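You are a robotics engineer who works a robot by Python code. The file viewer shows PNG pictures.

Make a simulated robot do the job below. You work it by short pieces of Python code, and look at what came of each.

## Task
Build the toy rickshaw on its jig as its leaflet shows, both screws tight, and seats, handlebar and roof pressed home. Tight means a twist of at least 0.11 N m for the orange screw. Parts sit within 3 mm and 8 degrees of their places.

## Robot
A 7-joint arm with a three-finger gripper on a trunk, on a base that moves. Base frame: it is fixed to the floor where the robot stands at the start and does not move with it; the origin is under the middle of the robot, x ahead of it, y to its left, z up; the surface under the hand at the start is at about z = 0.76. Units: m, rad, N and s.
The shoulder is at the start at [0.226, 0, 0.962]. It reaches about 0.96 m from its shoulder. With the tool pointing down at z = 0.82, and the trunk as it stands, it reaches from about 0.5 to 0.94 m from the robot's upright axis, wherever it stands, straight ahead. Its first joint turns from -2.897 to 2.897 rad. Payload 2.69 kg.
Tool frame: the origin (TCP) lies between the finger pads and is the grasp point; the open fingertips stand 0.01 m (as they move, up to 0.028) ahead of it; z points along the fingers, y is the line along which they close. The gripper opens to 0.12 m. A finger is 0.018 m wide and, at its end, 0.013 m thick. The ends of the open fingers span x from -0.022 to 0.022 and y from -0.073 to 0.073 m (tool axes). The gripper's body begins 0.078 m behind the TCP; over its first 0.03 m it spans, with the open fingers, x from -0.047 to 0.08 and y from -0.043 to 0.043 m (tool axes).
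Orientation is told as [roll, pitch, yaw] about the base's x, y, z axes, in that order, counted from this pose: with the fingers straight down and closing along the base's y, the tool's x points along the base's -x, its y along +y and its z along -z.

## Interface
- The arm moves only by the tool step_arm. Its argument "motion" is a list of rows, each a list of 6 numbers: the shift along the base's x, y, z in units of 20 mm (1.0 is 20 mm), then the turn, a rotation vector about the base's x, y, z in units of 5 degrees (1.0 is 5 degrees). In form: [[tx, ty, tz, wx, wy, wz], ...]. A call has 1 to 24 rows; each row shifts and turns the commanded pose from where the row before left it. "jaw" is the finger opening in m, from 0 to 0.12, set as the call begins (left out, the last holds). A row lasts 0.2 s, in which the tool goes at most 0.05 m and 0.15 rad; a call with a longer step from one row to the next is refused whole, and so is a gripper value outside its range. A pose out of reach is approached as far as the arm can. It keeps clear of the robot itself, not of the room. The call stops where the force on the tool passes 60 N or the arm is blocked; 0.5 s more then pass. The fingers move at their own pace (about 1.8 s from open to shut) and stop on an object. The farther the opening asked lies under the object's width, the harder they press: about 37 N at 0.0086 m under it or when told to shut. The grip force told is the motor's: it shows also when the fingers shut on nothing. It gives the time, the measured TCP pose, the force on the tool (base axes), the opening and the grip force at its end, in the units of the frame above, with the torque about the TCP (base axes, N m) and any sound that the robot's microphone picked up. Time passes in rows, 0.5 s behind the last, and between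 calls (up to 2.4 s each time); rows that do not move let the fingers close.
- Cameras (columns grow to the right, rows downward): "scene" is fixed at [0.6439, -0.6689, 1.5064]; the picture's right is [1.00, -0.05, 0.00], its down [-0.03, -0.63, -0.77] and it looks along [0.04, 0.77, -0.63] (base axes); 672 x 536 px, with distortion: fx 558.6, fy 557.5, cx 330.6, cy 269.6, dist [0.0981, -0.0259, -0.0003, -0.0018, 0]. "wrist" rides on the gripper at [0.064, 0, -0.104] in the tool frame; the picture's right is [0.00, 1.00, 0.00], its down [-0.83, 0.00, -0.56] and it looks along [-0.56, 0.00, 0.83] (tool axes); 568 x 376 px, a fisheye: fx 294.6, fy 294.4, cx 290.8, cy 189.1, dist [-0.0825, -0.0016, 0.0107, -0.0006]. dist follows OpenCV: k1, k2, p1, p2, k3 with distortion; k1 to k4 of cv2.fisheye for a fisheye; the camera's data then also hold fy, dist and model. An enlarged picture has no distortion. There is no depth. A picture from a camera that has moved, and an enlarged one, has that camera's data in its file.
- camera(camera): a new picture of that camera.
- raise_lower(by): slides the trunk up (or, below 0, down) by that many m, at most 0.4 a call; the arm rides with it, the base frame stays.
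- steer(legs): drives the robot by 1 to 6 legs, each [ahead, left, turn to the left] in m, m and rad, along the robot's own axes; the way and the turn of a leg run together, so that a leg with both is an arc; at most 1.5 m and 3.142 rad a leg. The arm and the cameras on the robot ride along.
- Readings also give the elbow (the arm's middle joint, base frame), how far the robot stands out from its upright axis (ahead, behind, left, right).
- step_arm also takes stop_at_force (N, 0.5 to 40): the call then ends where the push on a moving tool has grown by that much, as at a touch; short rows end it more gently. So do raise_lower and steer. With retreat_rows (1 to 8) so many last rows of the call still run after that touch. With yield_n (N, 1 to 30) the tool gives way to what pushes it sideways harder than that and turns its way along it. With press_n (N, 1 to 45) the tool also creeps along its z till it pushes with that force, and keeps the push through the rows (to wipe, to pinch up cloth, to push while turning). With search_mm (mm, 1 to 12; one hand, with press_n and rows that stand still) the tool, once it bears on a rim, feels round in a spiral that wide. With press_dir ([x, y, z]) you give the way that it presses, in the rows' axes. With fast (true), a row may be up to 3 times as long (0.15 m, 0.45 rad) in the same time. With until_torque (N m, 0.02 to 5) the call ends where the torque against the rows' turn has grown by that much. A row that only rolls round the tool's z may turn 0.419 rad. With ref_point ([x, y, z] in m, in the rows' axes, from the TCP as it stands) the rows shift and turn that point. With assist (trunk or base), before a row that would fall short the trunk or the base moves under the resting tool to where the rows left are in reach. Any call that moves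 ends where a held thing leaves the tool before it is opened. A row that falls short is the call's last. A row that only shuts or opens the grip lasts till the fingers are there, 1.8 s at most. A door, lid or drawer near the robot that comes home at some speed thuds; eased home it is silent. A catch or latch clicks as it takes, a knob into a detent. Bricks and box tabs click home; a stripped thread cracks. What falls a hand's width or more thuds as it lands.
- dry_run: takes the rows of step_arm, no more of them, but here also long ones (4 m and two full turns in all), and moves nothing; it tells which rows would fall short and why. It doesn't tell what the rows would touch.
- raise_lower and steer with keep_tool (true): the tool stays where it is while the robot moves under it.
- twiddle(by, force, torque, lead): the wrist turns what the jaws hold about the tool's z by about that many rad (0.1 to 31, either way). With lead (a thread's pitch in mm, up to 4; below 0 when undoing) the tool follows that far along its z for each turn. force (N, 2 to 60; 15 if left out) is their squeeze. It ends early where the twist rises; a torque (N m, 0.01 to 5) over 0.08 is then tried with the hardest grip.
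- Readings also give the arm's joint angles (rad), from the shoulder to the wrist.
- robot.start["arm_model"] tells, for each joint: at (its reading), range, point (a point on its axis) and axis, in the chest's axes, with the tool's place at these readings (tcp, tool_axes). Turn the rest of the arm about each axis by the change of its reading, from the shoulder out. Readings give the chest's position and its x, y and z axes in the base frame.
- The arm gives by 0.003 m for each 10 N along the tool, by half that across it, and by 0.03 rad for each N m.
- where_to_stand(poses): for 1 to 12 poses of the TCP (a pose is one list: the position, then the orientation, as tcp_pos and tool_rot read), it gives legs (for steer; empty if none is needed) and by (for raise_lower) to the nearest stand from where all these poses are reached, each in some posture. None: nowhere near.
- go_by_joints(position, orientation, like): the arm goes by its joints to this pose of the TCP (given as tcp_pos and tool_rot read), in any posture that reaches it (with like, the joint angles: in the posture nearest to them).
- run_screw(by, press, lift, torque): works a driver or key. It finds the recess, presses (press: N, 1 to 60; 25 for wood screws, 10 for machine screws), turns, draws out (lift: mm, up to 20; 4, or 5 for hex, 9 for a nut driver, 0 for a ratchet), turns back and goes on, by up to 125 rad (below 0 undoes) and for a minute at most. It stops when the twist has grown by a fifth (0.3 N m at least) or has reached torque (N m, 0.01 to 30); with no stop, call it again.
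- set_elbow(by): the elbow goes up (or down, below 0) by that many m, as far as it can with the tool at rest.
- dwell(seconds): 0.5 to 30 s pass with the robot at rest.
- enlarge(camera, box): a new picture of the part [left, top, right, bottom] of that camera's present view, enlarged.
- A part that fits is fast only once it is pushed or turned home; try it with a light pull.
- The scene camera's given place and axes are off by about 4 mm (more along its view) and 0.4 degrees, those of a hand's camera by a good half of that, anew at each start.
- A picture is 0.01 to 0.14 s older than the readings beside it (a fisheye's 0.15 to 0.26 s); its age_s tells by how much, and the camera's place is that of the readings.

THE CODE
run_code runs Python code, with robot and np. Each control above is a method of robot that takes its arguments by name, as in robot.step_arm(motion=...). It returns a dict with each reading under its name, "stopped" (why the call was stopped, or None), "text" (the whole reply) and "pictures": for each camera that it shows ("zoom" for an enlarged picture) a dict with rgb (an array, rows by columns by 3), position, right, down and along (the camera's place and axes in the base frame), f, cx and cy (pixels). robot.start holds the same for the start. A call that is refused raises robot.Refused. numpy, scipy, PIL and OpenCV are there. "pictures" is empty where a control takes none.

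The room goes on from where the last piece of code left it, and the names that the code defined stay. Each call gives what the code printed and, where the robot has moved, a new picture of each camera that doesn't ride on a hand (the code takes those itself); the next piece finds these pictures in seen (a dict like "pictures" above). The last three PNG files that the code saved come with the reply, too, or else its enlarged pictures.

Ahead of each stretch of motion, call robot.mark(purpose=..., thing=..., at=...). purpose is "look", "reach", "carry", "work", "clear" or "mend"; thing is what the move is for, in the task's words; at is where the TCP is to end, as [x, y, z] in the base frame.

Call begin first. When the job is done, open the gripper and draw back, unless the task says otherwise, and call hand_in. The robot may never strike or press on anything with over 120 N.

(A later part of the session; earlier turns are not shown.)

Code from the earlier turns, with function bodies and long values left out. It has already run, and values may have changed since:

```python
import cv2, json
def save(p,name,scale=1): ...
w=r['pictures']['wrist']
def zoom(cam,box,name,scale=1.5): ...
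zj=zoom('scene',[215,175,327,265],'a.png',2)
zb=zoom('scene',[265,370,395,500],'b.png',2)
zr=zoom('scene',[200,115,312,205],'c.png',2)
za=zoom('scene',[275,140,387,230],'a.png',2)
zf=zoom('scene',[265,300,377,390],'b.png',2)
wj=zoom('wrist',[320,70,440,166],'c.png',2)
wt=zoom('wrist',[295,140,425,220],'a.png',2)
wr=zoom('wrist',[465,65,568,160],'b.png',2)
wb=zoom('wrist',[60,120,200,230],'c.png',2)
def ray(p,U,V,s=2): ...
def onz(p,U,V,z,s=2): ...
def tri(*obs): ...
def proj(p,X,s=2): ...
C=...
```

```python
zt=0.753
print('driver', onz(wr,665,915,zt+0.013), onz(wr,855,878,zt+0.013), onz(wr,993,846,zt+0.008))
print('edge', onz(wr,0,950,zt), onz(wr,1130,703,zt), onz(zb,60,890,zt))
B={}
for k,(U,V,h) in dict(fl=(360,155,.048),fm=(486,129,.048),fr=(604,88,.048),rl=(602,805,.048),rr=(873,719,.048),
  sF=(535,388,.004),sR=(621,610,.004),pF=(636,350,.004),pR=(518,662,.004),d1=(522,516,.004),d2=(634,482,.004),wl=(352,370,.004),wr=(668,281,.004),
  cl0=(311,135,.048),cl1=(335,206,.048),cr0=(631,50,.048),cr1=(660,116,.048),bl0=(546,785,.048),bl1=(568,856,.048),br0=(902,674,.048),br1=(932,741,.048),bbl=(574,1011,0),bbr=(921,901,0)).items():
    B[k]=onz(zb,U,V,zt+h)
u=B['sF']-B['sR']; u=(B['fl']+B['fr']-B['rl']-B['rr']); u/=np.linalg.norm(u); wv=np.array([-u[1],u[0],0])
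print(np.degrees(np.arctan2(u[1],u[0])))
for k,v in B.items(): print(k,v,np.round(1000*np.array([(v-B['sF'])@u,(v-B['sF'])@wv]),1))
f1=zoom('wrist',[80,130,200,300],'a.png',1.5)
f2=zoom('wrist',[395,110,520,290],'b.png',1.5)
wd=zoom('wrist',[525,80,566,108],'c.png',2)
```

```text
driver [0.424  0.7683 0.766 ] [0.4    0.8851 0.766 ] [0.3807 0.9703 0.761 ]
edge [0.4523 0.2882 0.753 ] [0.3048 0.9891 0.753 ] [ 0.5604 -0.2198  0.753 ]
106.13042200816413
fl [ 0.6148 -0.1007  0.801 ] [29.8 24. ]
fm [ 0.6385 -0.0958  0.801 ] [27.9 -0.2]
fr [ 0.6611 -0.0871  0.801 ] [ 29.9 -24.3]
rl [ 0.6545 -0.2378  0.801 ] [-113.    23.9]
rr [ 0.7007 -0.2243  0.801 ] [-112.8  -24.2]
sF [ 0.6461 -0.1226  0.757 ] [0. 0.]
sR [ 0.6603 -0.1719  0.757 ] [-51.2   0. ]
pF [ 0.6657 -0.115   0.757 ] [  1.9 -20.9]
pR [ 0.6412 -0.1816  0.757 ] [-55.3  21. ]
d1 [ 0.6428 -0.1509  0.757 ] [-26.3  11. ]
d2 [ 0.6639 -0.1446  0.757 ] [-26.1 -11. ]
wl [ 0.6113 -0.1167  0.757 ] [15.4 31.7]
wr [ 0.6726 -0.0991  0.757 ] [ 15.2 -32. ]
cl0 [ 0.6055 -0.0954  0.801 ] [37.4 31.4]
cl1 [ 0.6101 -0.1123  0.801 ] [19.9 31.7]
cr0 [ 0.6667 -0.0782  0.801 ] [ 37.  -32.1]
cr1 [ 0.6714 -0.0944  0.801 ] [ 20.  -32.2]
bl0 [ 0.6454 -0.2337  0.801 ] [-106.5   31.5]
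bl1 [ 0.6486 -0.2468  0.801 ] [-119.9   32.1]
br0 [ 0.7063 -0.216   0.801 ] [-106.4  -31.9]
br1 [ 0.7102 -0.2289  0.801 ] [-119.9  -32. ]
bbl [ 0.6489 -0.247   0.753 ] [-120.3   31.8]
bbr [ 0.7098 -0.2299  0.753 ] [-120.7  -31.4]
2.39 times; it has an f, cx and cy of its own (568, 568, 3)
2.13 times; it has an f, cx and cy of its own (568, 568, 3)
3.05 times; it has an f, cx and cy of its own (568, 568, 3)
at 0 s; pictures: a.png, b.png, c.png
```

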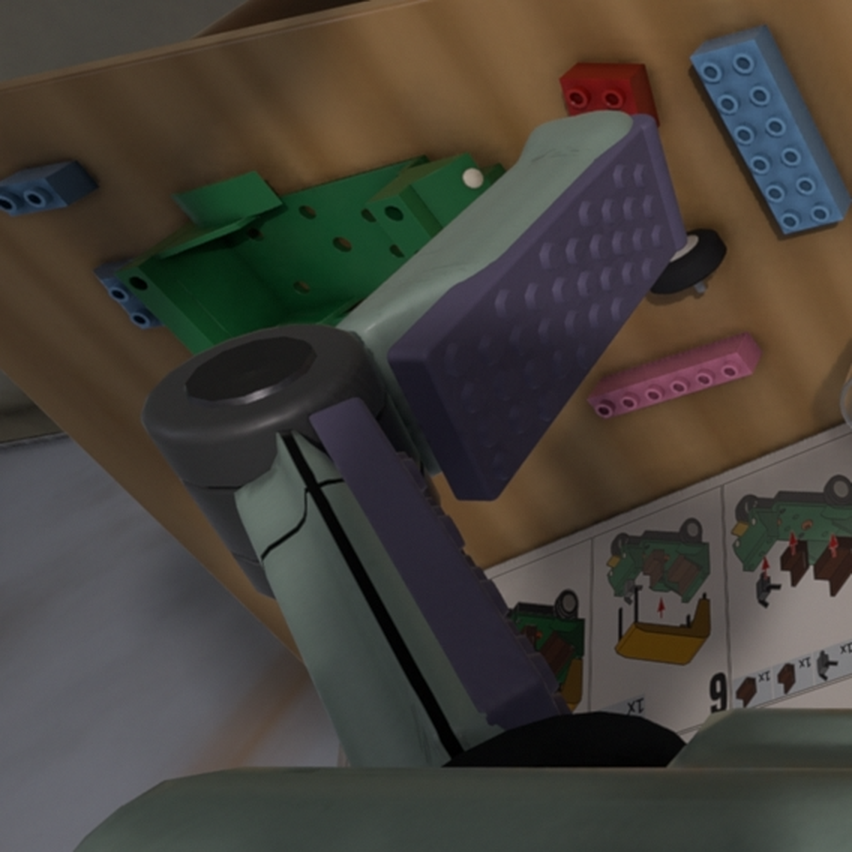

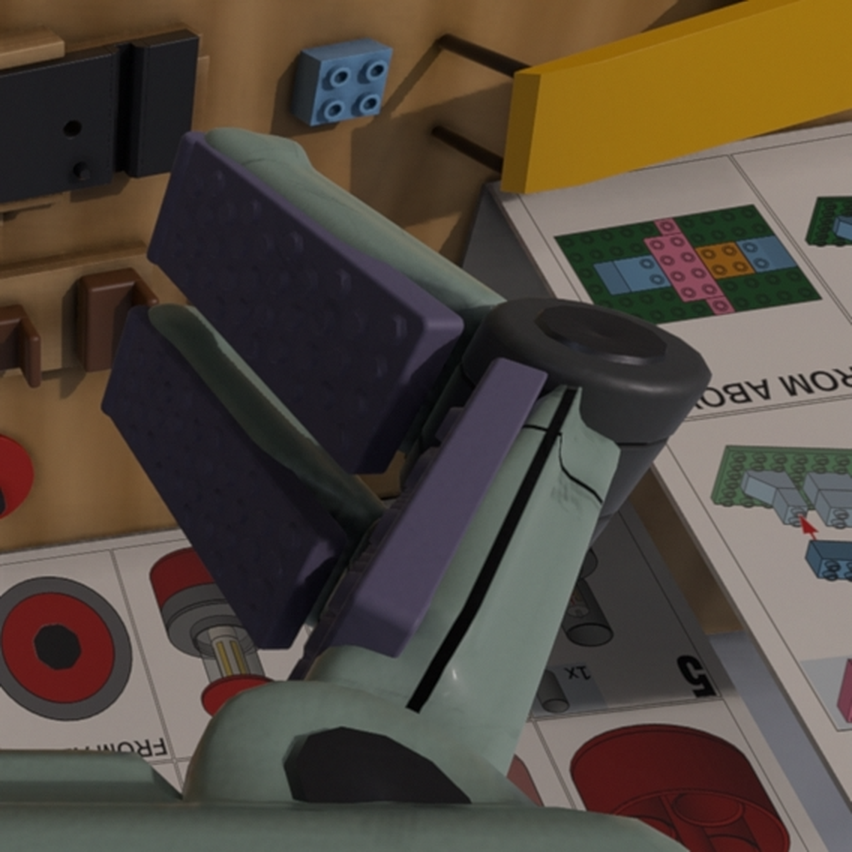

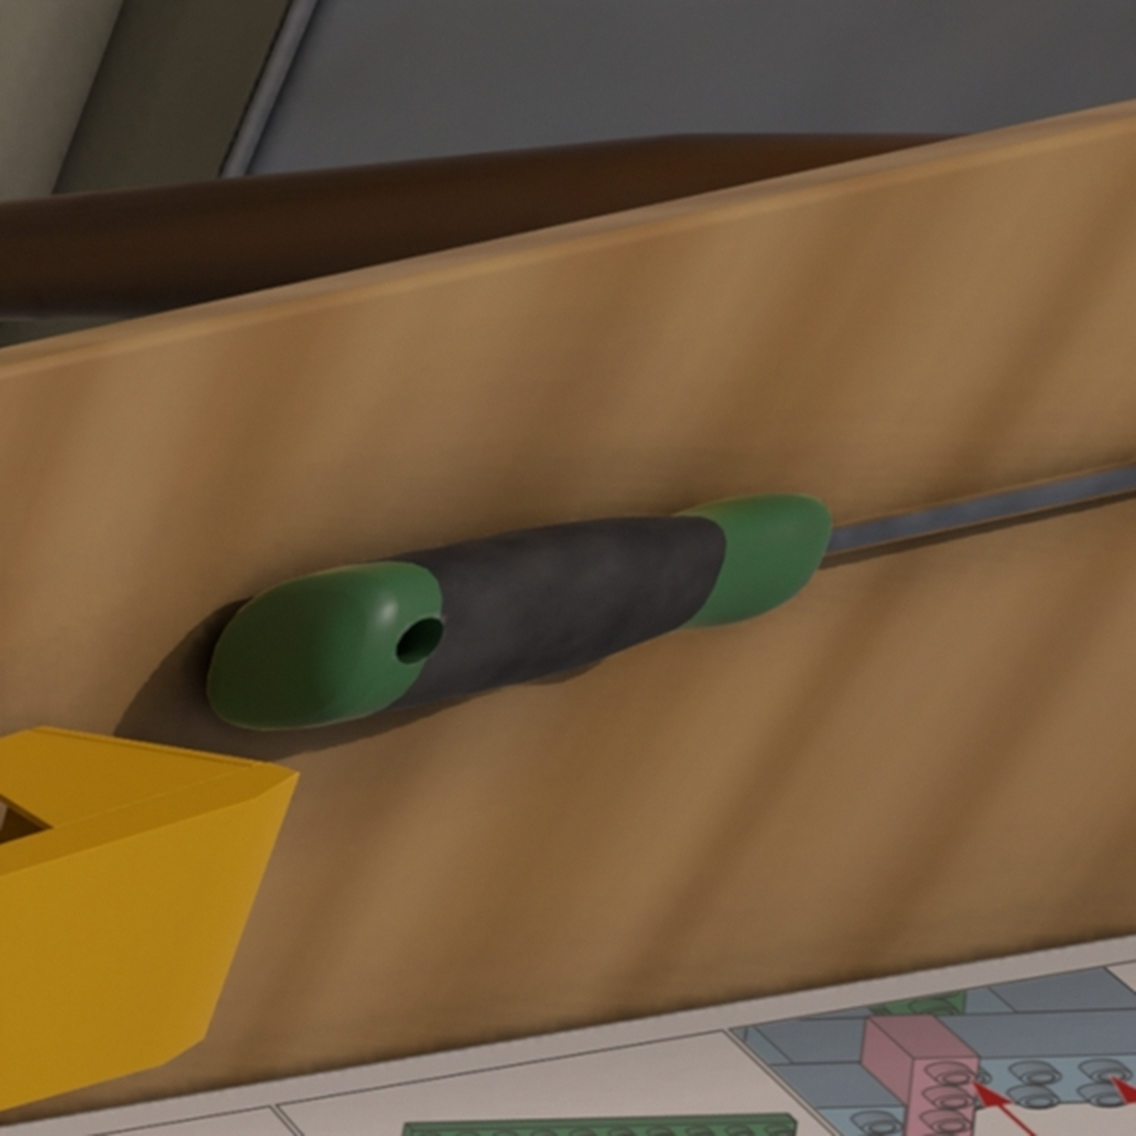

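```python
from scipy.spatial.transform import Rotation as Rot
R0=np.diag([-1.,1,-1])
def Rtool(rpy): return Rot.from_euler('xyz',rpy).as_matrix()@R0
def rpy_of(R): return Rot.from_matrix(R@R0.T).as_euler('xyz')
st=robot.start
def tool_plane(p,U,V,state,axis,val,s=2):
    o,d=ray(p,U,V,s); R=Rtool(state['tool_rot']); o=R.T@(o-np.array(state['tcp_pos'])); d=R.T@d
    return o+d*(val-o[axis])/d[axis]
for U,V in [(656,120),(687,243),(420,368),(496,497)]: print('thumb',1000*tool_plane(f1,U,V,st,1,-0.06,1.5))
for U,V in [(186,134),(148,258),(430,322),(355,472),(130,310),(102,408),(258,647)]: print('fing',1000*tool_plane(f2,U,V,st,1,0.06,1.5))
for U,V in [(640,115),(600,110),(545,122),(522,152),(340,325),(390,352),(145,410),(260,325)]: print('thumb side',1000*tool_plane(f1,U,V,st,0,0.008,1.5))
AM=st['arm_model']; q0=np.array(AM['at']); PT=np.array(AM['point']); AX=np.array(AM['axis']); AX/=np.linalg.norm(AX,axis=1)[:,None]; RG=np.array(AM['range'])
def fk(q,chest=np.array(st['chest position']),head=0.0):
    R=np.eye(3); t=np.zeros(3); pts=[]
    for i in range(7):
        pts.append(R@PT[i]+t)
        Ri=Rot.from_rotvec(AX[i]*(q[i]-q0[i])).as_matrix()
        t=R@(PT[i]-Ri@PT[i])+t; R=R@Ri
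    H=Rot.from_euler('z',head).as_matrix()
    return H@(R@np.array(AM['tcp'])+t)+chest, H@R@np.array(AM['tool_axes']).T, np.array(pts)@H.T+chest
print(fk(q0)); print(fk(np.zeros(7)))
a=0.213
poses=[[0.655,0.02,0.80,0,0,a-np.pi/2],[0.53,0.33,0.82,0,0,a-np.pi/2],[0.70,0.58,0.80,0,0,a-np.pi/2],[0.70,0.58,0.9,0,0,a-np.pi/2],[0.638,-0.095,0.81,0,0,a],[0.49,0.66,0.83,0,0,a-np.pi/2],[0.41,0.82,0.79,0,0,a-np.pi/2]]
print(robot.where_to_stand(poses=poses)['text'])
print(robot.where_to_stand(poses=poses[:6])['text'])
```

```text
thumb [  5.6932 -60.      20.9637]
thumb [-12.389  -60.      20.3972]
thumb [  7.1109 -60.     -31.6619]
thumb [ -9.9648 -60.     -29.9556]
fing [24.4981 60.      7.3029]
fing [ 7.7027 60.      7.4035]
fing [ 25.1436  60.     -37.8871]
fing [  9.5597  60.     -38.0439]
fing [-0.5051 60.      7.9759]
fing [-16.7549  60.       7.5587]
fing [-15.0438  60.     -37.1891]
thumb side [  8.     -60.0923  17.4643]
thumb side [  8.     -65.6181  18.8647]
thumb side [  8.     -70.8186  15.3101]
thumb side [  8.     -69.736    7.2439]
thumb side [  8.     -69.5384 -26.7137]
thumb side [  8.     -62.837  -30.5982]
thumb side [  8.     -77.8237 -38.2878]
thumb side [  8.     -76.5869 -26.7684]
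(array([0.4374, 0.2362, 1.1163]), array([[-1.    , -0.0003, -0.0002],
       [-0.0003,  1.    ,  0.0006],
       [ 0.0002,  0.0006, -1.    ]]), array([[ 0.2256,  0.0004,  1.0612],
       [ 0.2256,  0.0004,  0.9612],
       [ 0.3113, -0.0299,  1.0195],
       [ 0.508 , -0.0718,  1.1754],
       [ 0.5035,  0.0246,  1.2475],
       [ 0.4375,  0.2361,  1.3517],
       [ 0.4375,  0.2361,  1.2817]]))
(array([0.2254, 0.0004, 0.0058]), array([[-1.    , -0.0001, -0.0002],
       [-0.0001,  1.    , -0.    ],
       [ 0.0002, -0.    , -1.    ]]), array([[0.2256, 0.0004, 1.0612],
       [0.2256, 0.0004, 0.9612],
       [0.2256, 0.0004, 0.8532],
       [0.2608, 0.0004, 0.6012],
       [0.2255, 0.0004, 0.486 ],
       [0.2255, 0.0004, 0.2412],
       [0.2255, 0.0004, 0.1712]]))
legs: [[0.0, 0.3, 0.0]]
by: 0.0
legs: [[0.075, 0.15, 0.0], [0.0, 0.0, 0.262]]
by: 0.0
at 0 s; pictures: scene
```

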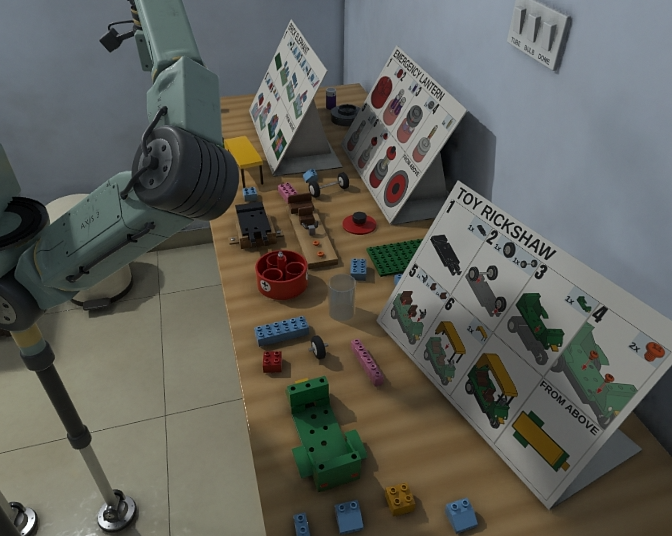

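```python
from scipy.optimize import least_squares
def ik(pos,R,seed,chest,head=0,w=0.01):
    mid=RG.mean(1); half=(RG[:,1]-RG[:,0])/2
    def f(q):
        p,Rq,_=fk(q,chest,head)
        return np.r_[(p-pos)*10,Rot.from_matrix(Rq@R.T).as_rotvec()*3,w*(q-seed),0.03*((q-mid)/half)**10]
    s=least_squares(f,np.clip(seed,RG[:,0]+1e-3,RG[:,1]-1e-3),bounds=(RG[:,0],RG[:,1]))
    return s.x,np.linalg.norm(s.fun[:6])
# wheels
h=0.02
p1=onz(zf,523,601,zt+h); p2=onz(zf,754,535,zt+h); print('fw',p1,p2,(p1+p2)/2,np.linalg.norm(p2-p1),np.degrees(np.arctan2(*(p2-p1)[1::-1])))
p1=onz(za,443,594,zt+h); p2=onz(za,790,492,zt+h); print('ra',p1,p2,np.linalg.norm(p2-p1),np.degrees(np.arctan2(*(p2-p1)[1::-1])))
print('leaflet eleph',onz(zr,878,728,zt),'lantern leaflet',onz(za,790,60,zt),onz(za,1215,735,zt))
d=np.radians
P=[('fw',[0.655,0.03,0.81],[0,0,d(-70)]),('fork',[0.543,0.32,0.82],[0,0,d(-78)]),('axle',[0.68,0.58,0.79],[0,0,d(-66)]),('axleup',[0.68,0.58,0.88],[0,0,d(-66)]),('slot',[0.518,0.44,0.80],[0,0,d(-78)]),
('body',[0.638,-0.095,0.815],[0,0,d(-164)]),('bodyup',[0.638,-0.095,0.9],[0,0,d(-164)]),('bplace',[0.54,0.335,0.85],[0,0,d(12)]),('scr',[0.666,0.32,0.80],[0,0,d(-78)]),('drv',[0.41,0.84,0.785],[0,0,d(102)]),('drv2',[0.36,0.82,0.785],[0,0,d(12)]),('drvh',[0.30,0.81,0.767],[0,d(-90),d(12)]),('drive',[0.534,0.362,0.99],[0,0,d(12)]),('roof',[0.49,0.66,0.84],[0,0,d(-70)])]
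for ch in ([0.126,0.3,0.961],[0.066,0.3,0.961],[0.066,0.3,1.02]):
    q=q0.copy(); print(ch)
    for n,p,r in P:
        q,e=ik(np.array(p),Rtool(r),q,np.array(ch)); print(' ',n,np.round(q,2),round(e,4),np.round(fk(q,np.array(ch))[2][3],2))
```

```text
fw [0.6411 0.0043 0.773 ] [0.6757 0.0157 0.773 ] [0.6584 0.01   0.773 ] 0.03639227633202036 18.150928200924017
ra [0.6618 0.544  0.773 ] [0.7371 0.5818 0.773 ] 0.08423009814773069 26.640955171987613
leaflet eleph [0.5621 0.6516 0.753 ] lantern leaflet [0.7535 0.8213 0.753 ] [0.8214 0.5123 0.753 ]
[0.126, 0.3, 0.961]
  fw [ 1.46  1.76 -1.52  1.76 -1.37  1.59 -1.61] 0.0 [ 0.3  -0.05  1.03]
  fork [ 1.18  1.81 -1.35  2.39 -1.25  1.54 -0.55] 0.0002 [ 0.39 -0.01  1.06]
  axle [ 0.29  1.76 -1.58  1.66 -1.38  1.55 -0.62] 0.0001 [0.58 0.23 1.03]
  axleup [ 0.28  1.87 -1.46  1.59 -1.27  1.67 -0.65] 0.0001 [0.57 0.24 1.07]
  slot [ 0.78  1.77 -1.41  2.38 -1.31  1.54 -0.16] 0.0002 [0.5  0.08 1.04]
  body [ 1.52  1.78 -1.57  1.49 -1.36  1.59 -0.31] 0.0001 [ 0.28 -0.05  1.04]
  bodyup [ 1.5   1.89 -1.49  1.4  -1.26  1.7  -0.35] 0.0001 [ 0.29 -0.04  1.08]
  bplace [ 1.12  1.79 -1.25  2.36 -1.19  1.63 -2.06] 0.0001 [0.41 0.   1.05]
  scr [ 0.98  1.79 -1.51  2.01 -1.35  1.53 -0.75] 0.0001 [0.45 0.03 1.04]
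  drv [-0.49  1.65 -1.5   1.51 -1.5   1.64 -2.92] 0.001 [0.53 0.5  0.99]
  drv2 [-0.49  1.75 -1.58  1.65 -1.39  1.54 -1.22] 0.0001 [0.52 0.5  1.02]
  drvh [-1.43  1.95 -2.57  1.73 -1.85  2.01 -0.37] 0.1053 [0.25 0.64 1.07]
  drive [ 1.02  1.95 -0.96  2.13 -0.91  1.83 -2.03] 0.0003 [0.42 0.04 1.11]
  roof [ 0.08  1.85 -1.45  1.96 -1.27  1.58 -0.02] 0.0001 [0.57 0.31 1.06]
[0.066, 0.3, 0.961]
  fw [ 1.29  1.77 -1.56  1.54 -1.38  1.59 -1.66] 0.0 [ 0.3  -0.03  1.03]
  fork [ 1.09  1.81 -1.42  2.2  -1.29  1.55 -0.65] 0.0001 [0.36 0.01 1.05]
  axle [ 0.22  1.75 -1.61  1.44 -1.39  1.56 -0.78] 0.0001 [0.52 0.26 1.02]
  axleup [ 0.21  1.87 -1.53  1.35 -1.29  1.67 -0.82] 0.0001 [0.51 0.26 1.07]
  slot [ 0.75  1.78 -1.46  2.21 -1.34  1.54 -0.31] 0.0001 [0.45 0.09 1.04]
  body [ 1.34  1.78 -1.62  1.27 -1.35  1.59 -0.35] 0.0001 [ 0.28 -0.03  1.04]
  bodyup [ 1.31  1.9  -1.56  1.17 -1.27  1.71 -0.4 ] 0.0001 [ 0.29 -0.02  1.08]
  bplace [ 1.04  1.8  -1.33  2.18 -1.24  1.64 -2.17] 0.0001 [0.37 0.02 1.05]
  scr [ 0.87  1.79 -1.55  1.79 -1.36  1.54 -0.86] 0.0001 [0.42 0.05 1.04]
  drv [-0.43  1.6  -1.46  1.45 -1.57  1.68 -3.  ] 0.1396 [0.48 0.48 0.98]
  drv2 [-0.42  1.72 -1.57  1.57 -1.42  1.57 -1.36] 0.0001 [0.48 0.48 1.02]
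  drvh [-1.3   1.94 -2.57  1.78 -1.97  2.01 -0.38] 0.0075 [0.24 0.64 1.06]
  drive [ 0.95  1.97 -1.08  1.97 -1.    1.83 -2.15] 0.0003 [0.38 0.05 1.12]
  roof [ 0.1   1.84 -1.49  1.82 -1.29  1.58 -0.19] 0.0001 [0.51 0.3  1.06]
[0.066, 0.3, 1.02]
  fw [ 1.29  1.69 -1.62  1.57 -1.45  1.52 -1.65] 0.0 [ 0.3  -0.03  1.06]
  fork [ 1.07  1.75 -1.55  2.23 -1.42  1.48 -0.62] 0.0001 [0.37 0.01 1.08]
  axle [ 0.22  1.67 -1.66  1.45 -1.47  1.49 -0.77] 0.0001 [0.52 0.25 1.05]
  axleup [ 0.22  1.8  -1.58  1.42 -1.35  1.59 -0.79] 0.0 [0.52 0.26 1.1 ]
  slot [ 0.74  1.72 -1.6   2.23 -1.47  1.45 -0.29] 0.0001 [0.45 0.09 1.07]
  body [ 1.34  1.71 -1.67  1.3  -1.41  1.51 -0.34] 0.0001 [ 0.28 -0.04  1.07]
  bodyup [ 1.33  1.82 -1.61  1.24 -1.32  1.62 -0.36] 0.0 [ 0.28 -0.03  1.11]
  bplace [ 1.04  1.73 -1.46  2.23 -1.37  1.56 -2.15] 0.0001 [0.38 0.01 1.08]
  scr [ 0.86  1.71 -1.64  1.81 -1.45  1.47 -0.84] 0.0001 [0.43 0.05 1.07]
  drv [-0.43  1.59 -1.59  1.46 -1.57  1.55 -3.  ] 0.1294 [0.48 0.48 1.03]
  drv2 [-0.42  1.65 -1.65  1.59 -1.5   1.5  -1.35] 0.0001 [0.48 0.48 1.04]
  drvh [-1.3   1.79 -2.57  1.68 -2.04  2.01 -0.36] 0.079 [0.24 0.65 1.07]
  drive [ 0.96  1.88 -1.16  2.08 -1.1   1.76 -2.12] 0.0002 [0.39 0.04 1.14]
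  roof [ 0.1   1.77 -1.58  1.86 -1.38  1.51 -0.17] 0.0001 [0.52 0.3  1.09]
at 0 s; pictures: none, as the robot has not moved
```

```python
S={'r':st}
def brief(r):
    keys=['t','tcp_pos','tool_rot','force','moment','finger_gap','grip_force','joint angles']
    print(' | '.join(f"{k}={np.round(np.degrees(r[k]),2) if k=='tool_rot' else np.array(r[k])}" for k in keys if k in r))
    known=('t:','tcp_pos','tool_rot','force:','moment','finger_gap','grip_force','joint angles','elbow','trunk travel','robot x','stands out','chest')
    ex=[l for l in r['text'].split('\n') if not l.startswith(known)]
    if ex or r.get('stopped'): print('   >>',r.get('stopped'),ex)
def do(r):
    S['r']=r; brief(r); return r
def cur(): return np.array(S['r']['tcp_pos'],float), Rtool(S['r']['tool_rot'])
PICS={}
def zoom(cam,box,name=None,scale=2,key=None):
    z=robot.enlarge(camera=cam,box=[int(round(b)) for b in box])['pictures']['zoom']; z=dict(z)
    z['cam']=cam; z['tcp'],z['R']=cur(); z['gap']=S['r']['finger_gap']
    if name: save(z,name,scale)
    if key: PICS[key]=z
    return z
def wfull(name=None,scale=2):
    z=dict(robot.camera(camera='wrist')['pictures']['wrist']); z['cam']='wrist'; z['tcp'],z['R']=cur(); z['gap']=S['r']['finger_gap']
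    if name: save(z,name,scale)
    return z
for p in (wj,wt,wr,wb,wd,f1,f2,w): p['cam']='wrist'; p['tcp'],p['R']=cur(); p['gap']=0.1198
for p in (zj,zb,zr,za,zf): p['cam']='scene'
SC=robot.camera(camera='scene')['pictures']['scene']
def pix(p,X):
    q=np.array(X,float)-p['position']; c=np.array([[[q@p['right'],q@p['down'],q@p['along']]]])
    K=np.array([[p['f'],0,p['cx']],[0,p['fy'],p['cy']],[0,0,1]])
    if p.get('model')=='fisheye': return cv2.fisheye.projectPoints(c,np.zeros(3),np.zeros(3),K,np.array(p['dist'],float))[0][0,0]
    return cv2.projectPoints(c,np.zeros(3),np.zeros(3),K,np.array(p['dist'],float))[0][0,0]
def look(cam,X,half,name=None,scale=2):
    p=SC if cam=='scene' else wfull()
    u,v=pix(p,X); H,W=p['rgb'].shape[:2]; hv=half*(0.8 if cam=='scene' else 1)
    return zoom(cam,[max(0,u-half),max(0,v-hv),min(W,u+half),min(H,v+hv)],name,scale)
robot.mark(purpose='reach',thing='rear axle with wheels',at=[0.388,0.536,1.117])
r=do(robot.steer(legs=[[-0.05,0.30,0.0]])); print(r['text'])
w1=wfull('a.png')
w1a=look('wrist',[0.70,0.565,0.773],45,'b.png')
w1j=look('wrist',[0.53,0.385,0.785],55,'c.png')
```

```text
t=3.0 | tcp_pos=[0.3876 0.5353 1.1161] | tool_rot=[ 0.    0.   -0.06] | force=[ 0.5 -0.3  0.3] | moment=[0.02 0.04 0.03] | finger_gap=0.1198 | grip_force=0.0 | joint angles=[ 0.34   2.142 -0.838  1.799 -0.764  2.011 -1.269]
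t: 3.0
tcp_pos: [0.3876, 0.5353, 1.1161]
tool_rot: [0.0, 0.0, -0.001]
force: [0.5, -0.3, 0.3]
moment: [0.02, 0.04, 0.03]
finger_gap: 0.1198
grip_force: 0.0
joint angles: [0.34, 2.142, -0.838, 1.799, -0.764, 2.011, -1.269]
elbow: [0.4584, 0.2262, 1.1752]
trunk travel left (down, up): [-0.539, 0.074]
robot x, y, heading: [-0.0509, 0.2971, 0.0]
stands out: [0.583, 0.306, 0.317, 0.306]
chest position: [0.0767, 0.3011, 0.9616]
chest axes: [[1.0, 0.0, 0.0], [0.0, 1.0, 0.0003], [0.0, -0.0003, 1.0]]
at 3 s; pictures: scene, a.png, b.png, c.png
```

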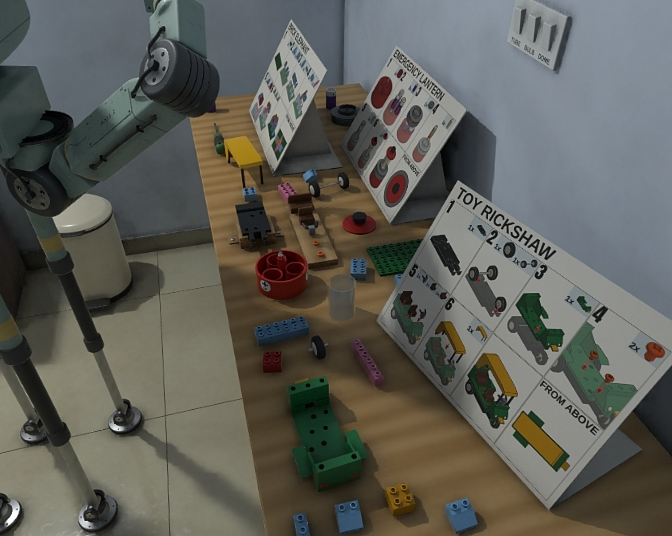

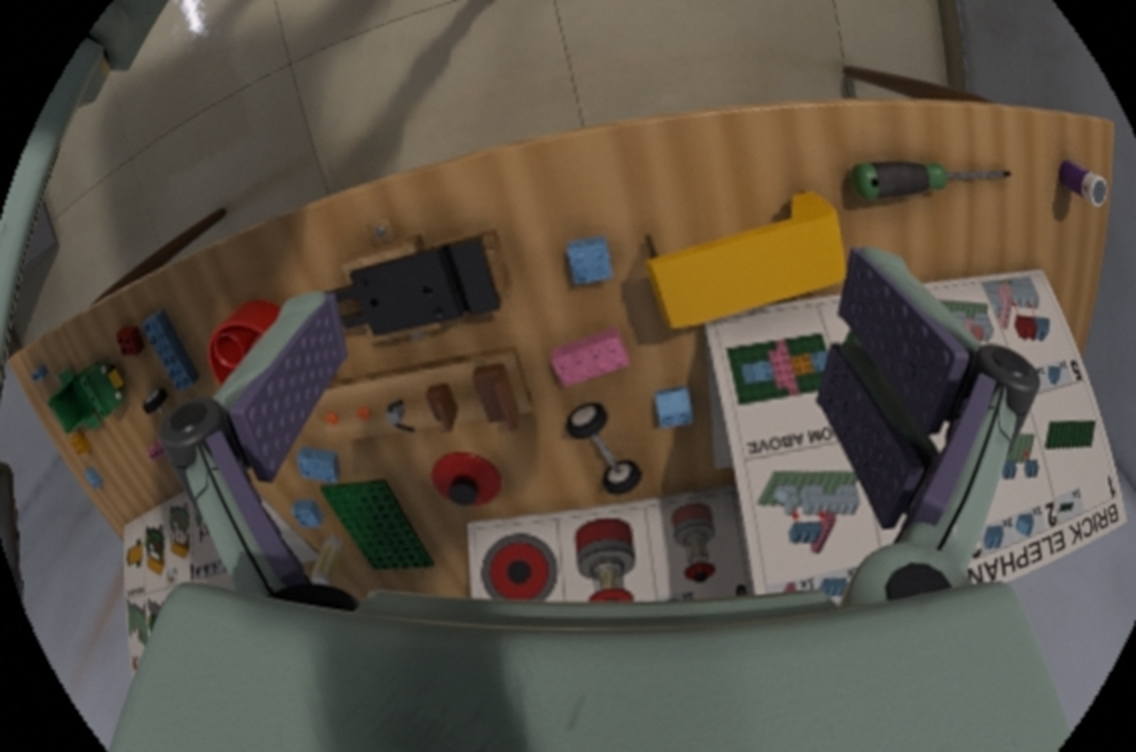

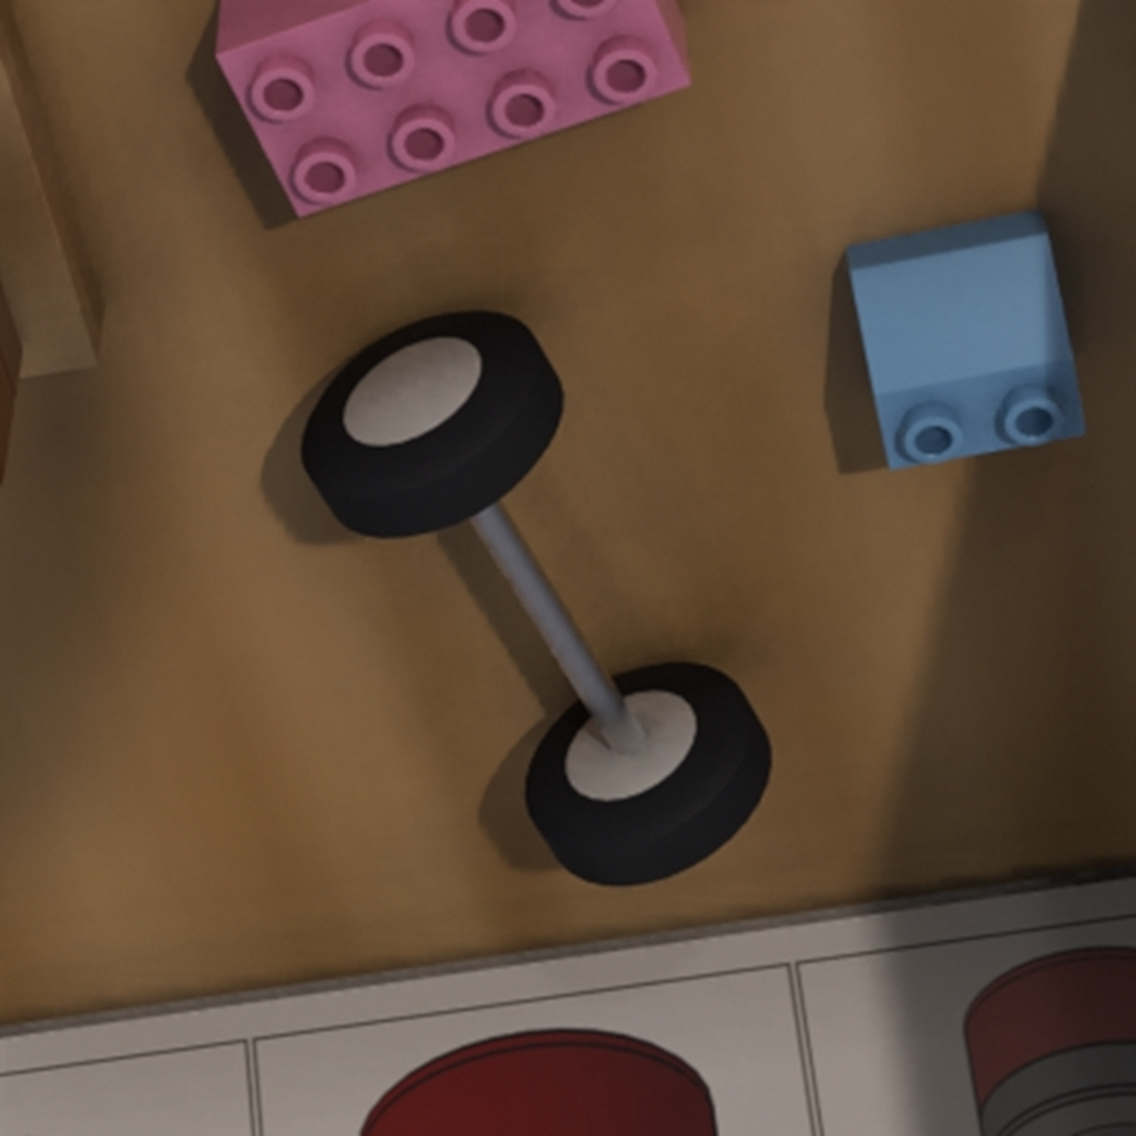

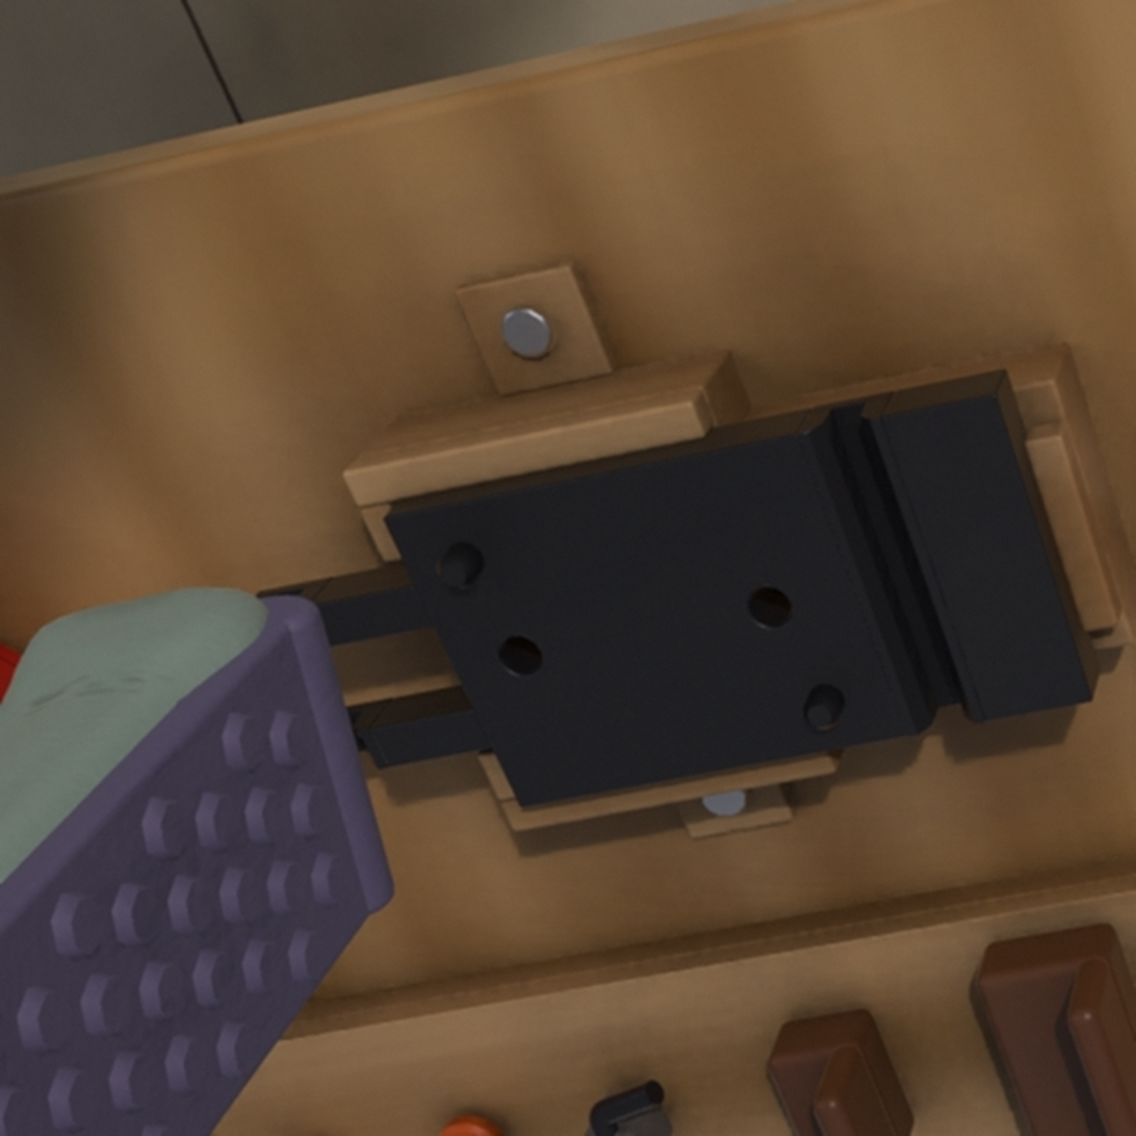

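```python
zr2=look('scene',[0.45,0.76,0.78],56,'a.png')
w1d=look('wrist',[0.43,0.80,0.77],65,'b.png')
w1t=look('wrist',[0.65,0.40,0.78],55,'c.png')
w1r=look('wrist',[0.49,0.62,0.80],70,None)
for p in (wj,w1j): print(p['R'].T@(p['position']-p['tcp']), p['R'].T@p['right'],p['R'].T@p['along'])
```

```text
[ 0.0638  0.0008 -0.1028] [ 0.0066  1.     -0.0013] [-0.5557  0.0048  0.8314]
[ 0.0635  0.0016 -0.1042] [ 0.0056  1.     -0.0009] [-0.5557  0.0039  0.8314]
at 3 s; pictures: a.png, b.png, c.png
```

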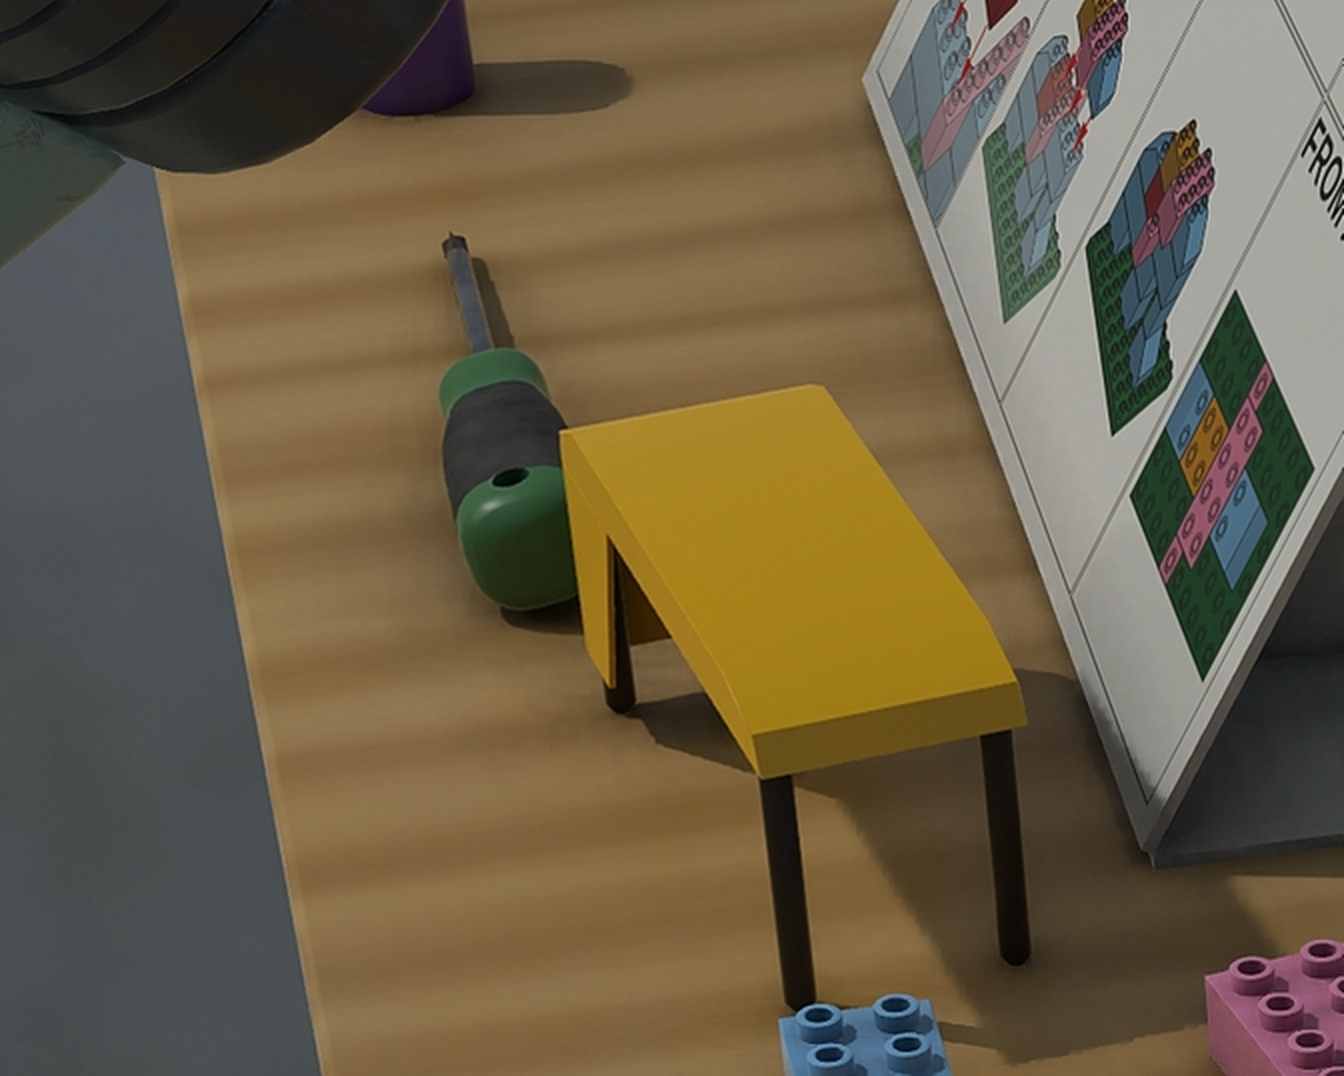

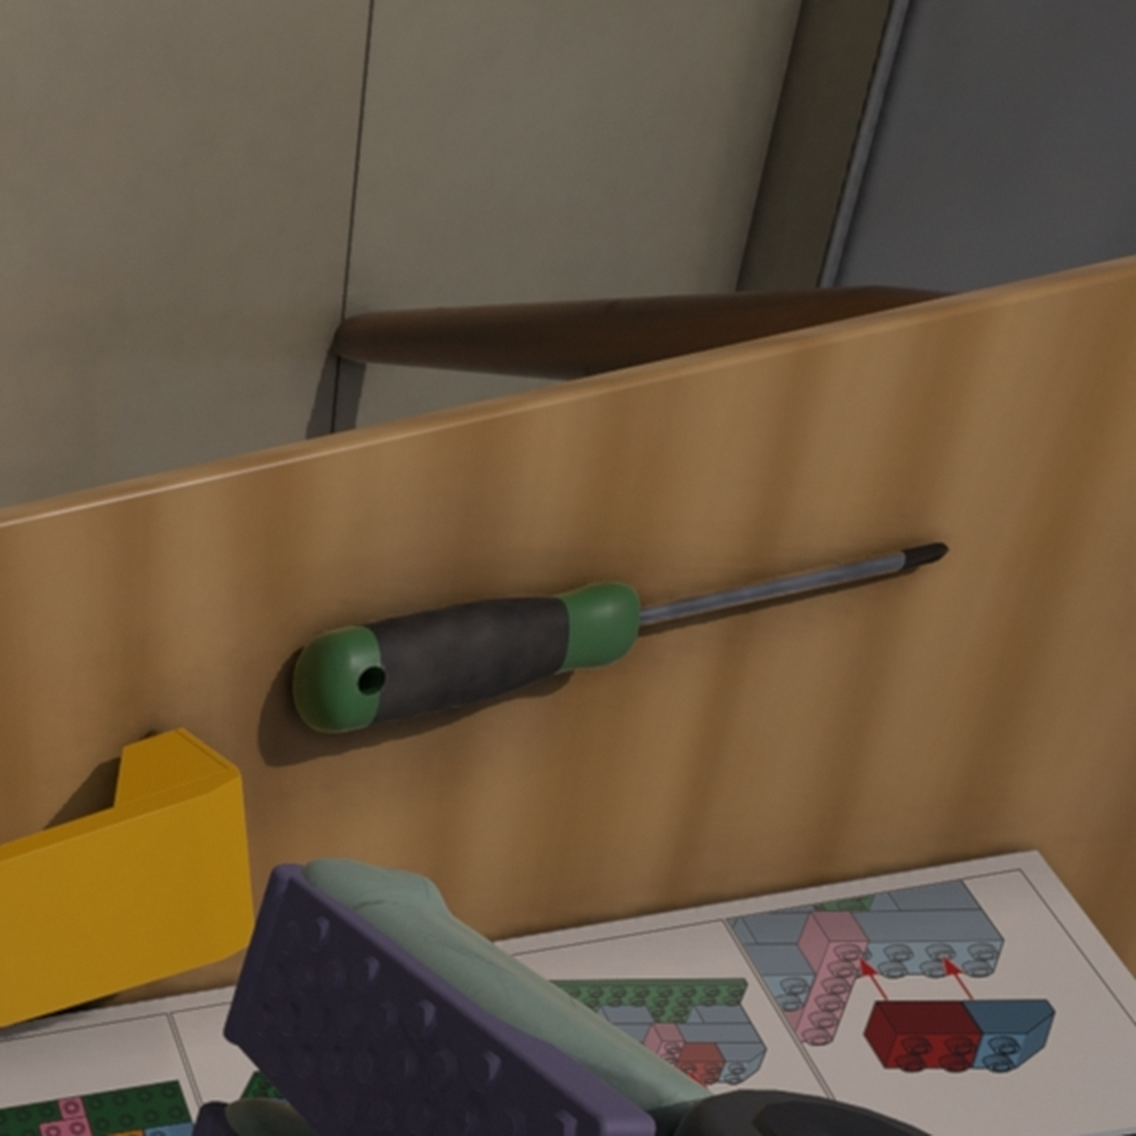

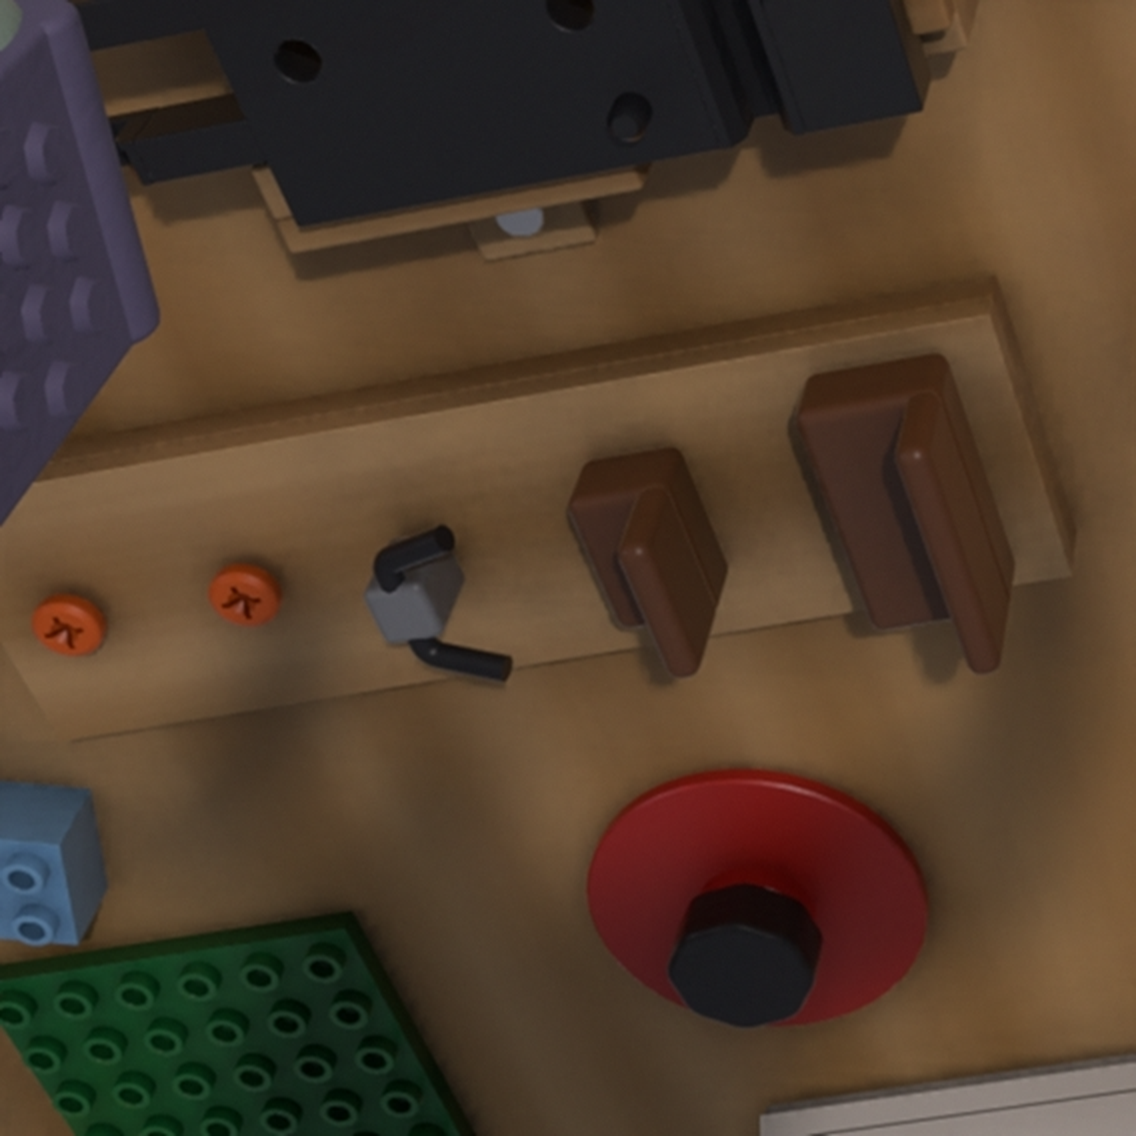

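```python
from scipy.sparse import lil_matrix
OBS={}
def add(p,**kw):
    for k,(U,V) in kw.items(): OBS.setdefault(k,[]).append((p,U,V))
add(zj,holeR=(447,486),holeF=(491,634),cRm=(244,362),cRp=(563,316),cFm=(331,703),cFp=(673,652),bolt=(219,764),scr1=(1207,803),scr2=(1261,932),tab=(162,747),tab2=(176,820),pk1=(799,117),pk2=(869,100),pk3=(827,152),pk4=(898,135),pk7=(885,226),pk8=(957,208),trayRm=(847,373))
add(wj,holeR=(644,641),holeF=(390,690),cRm=(936,430),cFm=(313,555),cFp=(331,838),bolt=(412,385),tab=(467,321),tab2=(350,344))
add(wt,scr1=(321,638),scr2=(150,667),holeR=(881,62),holeF=(612,114),cFp=(551,272),gp1=(232,990))
add(w1j,holeR=(770,607),holeF=(521,655),cRm=(996,396),cRp=(1090,700),cFm=(387,518),cFp=(522,807),bolt=(526,333),tab=(570,266),tab2=(457,290))
add(w1t,holeF=(298,61),cFp=(298,226),cRp=(921,109),scr1=(241,599),scr2=(65,630),trayRm=(991,315),gp1=(323,964))
add(w1a,pk2=(625,75),pk4=(523,109),pk3=(482,25),pk7=(283,94),pk8=(324,177),hubA=(412,391),hubB=(631,745),sl1=(932,438),sl2=(1034,420))
add(za,hubA=(443,594),hubB=(790,492),sl1=(465,386),sl2=(445,351),pk2=(152,516),pk1=(82,533))
add(zr2,dhole=(510,477),dtip=(451,233),roofRm=(560,433))
add(w1d,dhole=(371,680),dtip=(948,549),roofRm=(240,775))
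add(wd,dhole=(420,640),roofRm=(298,773))
add(zb,bFm=(360,155),bRm=(602,805)); add(wb,bFm=(601,576),bRm=(263,669),pink1=(1046,786)); add(zf,pink1=(1099,491),bFm=(338,1056))
CAL={'scene':np.zeros(6),'wrist':np.zeros(6)}
def campose(p,cal=None):
    c=(cal or CAL)[p['cam']]
    M=np.array([p['right'],p['down'],p['along']],float).T
    U_,_,Vt=np.linalg.svd(M); M=U_@Vt
    return np.array(p['position'],float)+M@c[:3], M@Rot.from_rotvec(c[3:]).as_matrix()
def ray(p,U,V,s=2):
    u=(U+0.5)/s-0.5; v=(V+0.5)/s-0.5
    if p.get('model')=='fisheye':
        K=np.array([[p['f'],0,p['cx']],[0,p['fy'],p['cy']],[0,0,1]])
        x,y=cv2.fisheye.undistortPoints(np.array([[[u,v]]],float),K,np.array(p['dist'],float))[0,0]
    else: x=(u-p['cx'])/p['f']; y=(v-p['cy'])/p['f']
    o,M=campose(p); d=M@np.array([x,y,1]); return o,d/np.linalg.norm(d)
def proj(p,X,s=2,cp=None):
    o,M=cp or campose(p); q=(np.array(X)-o)@M
    return np.stack([(p['cx']+p['f']*q[...,0]/q[...,2]+0.5)*s-0.5,(p['cy']+p['f']*q[...,1]/q[...,2]+0.5)*s-0.5],-1)
PTS={}
def BA(verbose=True):
    names=[k for k,v in OBS.items() if len({tuple(np.round(o[0]['position'],3)) for o in v})>1]
    X0=np.array([tri(*OBS[k])[0] for k in names])
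    sig=np.r_[.004,.004,.006,[.007]*3,[.0025]*3,[.004]*3]
    def f(x):
        cal={'scene':x[:6],'wrist':x[6:12]}; X=x[12:].reshape(-1,3); res=[x[:12]/sig]; cache={}
        for k,Xi in zip(names,X):
            for p,U,V in OBS[k]:
                if id(p) not in cache: cache[id(p)]=campose(p,cal)
                dist=np.linalg.norm(Xi-cache[id(p)][0])
                sg=np.hypot(1.2,0.00015*2*p['f']/dist)
                res.append((proj(p,Xi,2,cache[id(p)])-(U,V))/sg)
        return np.concatenate(res)
    s=least_squares(f,np.r_[CAL['scene'],CAL['wrist'],X0.ravel()],x_scale=1e-3,loss='soft_l1',f_scale=2)
    CAL['scene']=s.x[:6]; CAL['wrist']=s.x[6:12]
    sd=np.sqrt(np.diag(np.linalg.inv(s.jac.T@s.jac)))
    print('scene',1000*CAL['scene'],'\nwrist',1000*CAL['wrist'],'sd',1000*sd[6:12],'rms',np.sqrt(np.mean(s.fun[12:]**2)))
    for i,k in enumerate(names):
        PTS[k]=s.x[12+3*i:15+3*i]
        if verbose: print(k,PTS[k],'sd',np.round(1000*sd[12+3*i:15+3*i],1),'res',[round(float(np.linalg.norm(proj(p,PTS[k])-(U,V))),1) for p,U,V in OBS[k]])
BA()
```

```text
scene [-0.3825 -0.7729  9.8182  2.4698  0.5379  0.9758] 
wrist [-1.2529  0.399  -0.4655 -0.5577 -0.4616 -2.6957] sd [2.4155 2.2212 2.3198 3.4319 1.5191 0.5632] rms 0.4403421085788511
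holeR [0.524  0.41   0.7937] sd [2.8 2.6 2.4] res [0.5, 0.7, 0.4, 0.7]
holeF [0.5346 0.3605 0.7935] sd [2.7 2.6 2.4] res [0.6, 0.4, 0.9, 0.3, 0.6]
cRm [0.4822 0.4567 0.7932] sd [2.8 2.6 2.4] res [0.9, 0.4, 1.3]
cRp [0.5435 0.4694 0.7934] sd [2.8 2.6 2.5] res [0.6, 0.5, 0.7]
cFm [0.5069 0.3409 0.793 ] sd [2.7 2.6 2.4] res [1.2, 1.3, 0.5]
cFp [0.5682 0.3537 0.7929] sd [2.7 2.6 2.4] res [0.9, 2.4, 2.0, 1.3, 1.3]
bolt [0.4814 0.363  0.7641] sd [2.8 2.6 2.4] res [0.3, 0.1, 0.3]
scr1 [0.665  0.3184 0.7802] sd [2.8 2.7 2.5] res [1.9, 0.1, 2.0]
scr2 [0.6733 0.2797 0.7801] sd [2.8 2.7 2.5] res [1.0, 0.3, 1.2]
tab [0.4696 0.3728 0.7614] sd [2.8 2.6 2.4] res [0.9, 0.6, 1.3]
tab2 [0.4742 0.3502 0.7608] sd [2.8 2.6 2.3] res [0.6, 0.7, 0.5]
pk2 [0.6027 0.5702 0.7814] sd [2.8 2.6 2.6] res [0.4, 0.3, 0.4]
pk3 [0.5942 0.5491 0.7816] sd [2.8 2.6 2.6] res [0.2, 0.2]
pk4 [0.6088 0.5555 0.7814] sd [2.8 2.6 2.6] res [0.2, 0.1]
pk7 [0.6064 0.5201 0.7812] sd [2.8 2.6 2.6] res [1.1, 1.0]
pk8 [0.6211 0.5261 0.7813] sd [2.8 2.6 2.6] res [0.6, 0.5]
trayRm [0.5984 0.4768 0.7736] sd [2.8 2.7 2.5] res [0.2, 0.2]
gp1 [0.7842 0.3078 0.7665] sd [2.9 2.7 2.8] res [2.4, 2.0]
hubA [0.6628 0.5396 0.7791] sd [2.8 2.7 2.7] res [0.5, 0.5]
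hubB [0.7372 0.577  0.7791] sd [2.8 2.7 2.8] res [0.4, 0.5]
sl1 [0.6697 0.6212 0.7815] sd [2.8 2.6 2.7] res [0.5, 0.5]
sl2 [0.6659 0.6367 0.7816] sd [2.8 2.6 2.8] res [0.1, 0.1]
dhole [0.4159 0.7779 0.7901] sd [2.8 2.5 2.8] res [0.6, 0.8, 0.9]
dtip [0.3802 0.9629 0.7662] sd [2.9 2.6 3.3] res [0.1, 0.2]
roofRm [0.4363 0.7273 0.8256] sd [2.7 2.5 2.7] res [0.7, 0.3, 0.3]
bFm [ 0.6157 -0.0986  0.8064] sd [2.7 2.5 2.4] res [0.7, 0.1, 0.6]
bRm [ 0.6548 -0.2339  0.8061] sd [2.7 2.6 2.5] res [0.6, 0.9]
pink1 [0.727  0.0214 0.78  ] sd [2.8 2.6 2.6] res [0.3, 0.2]
at 3 s; pictures: none, as the robot has not moved
```

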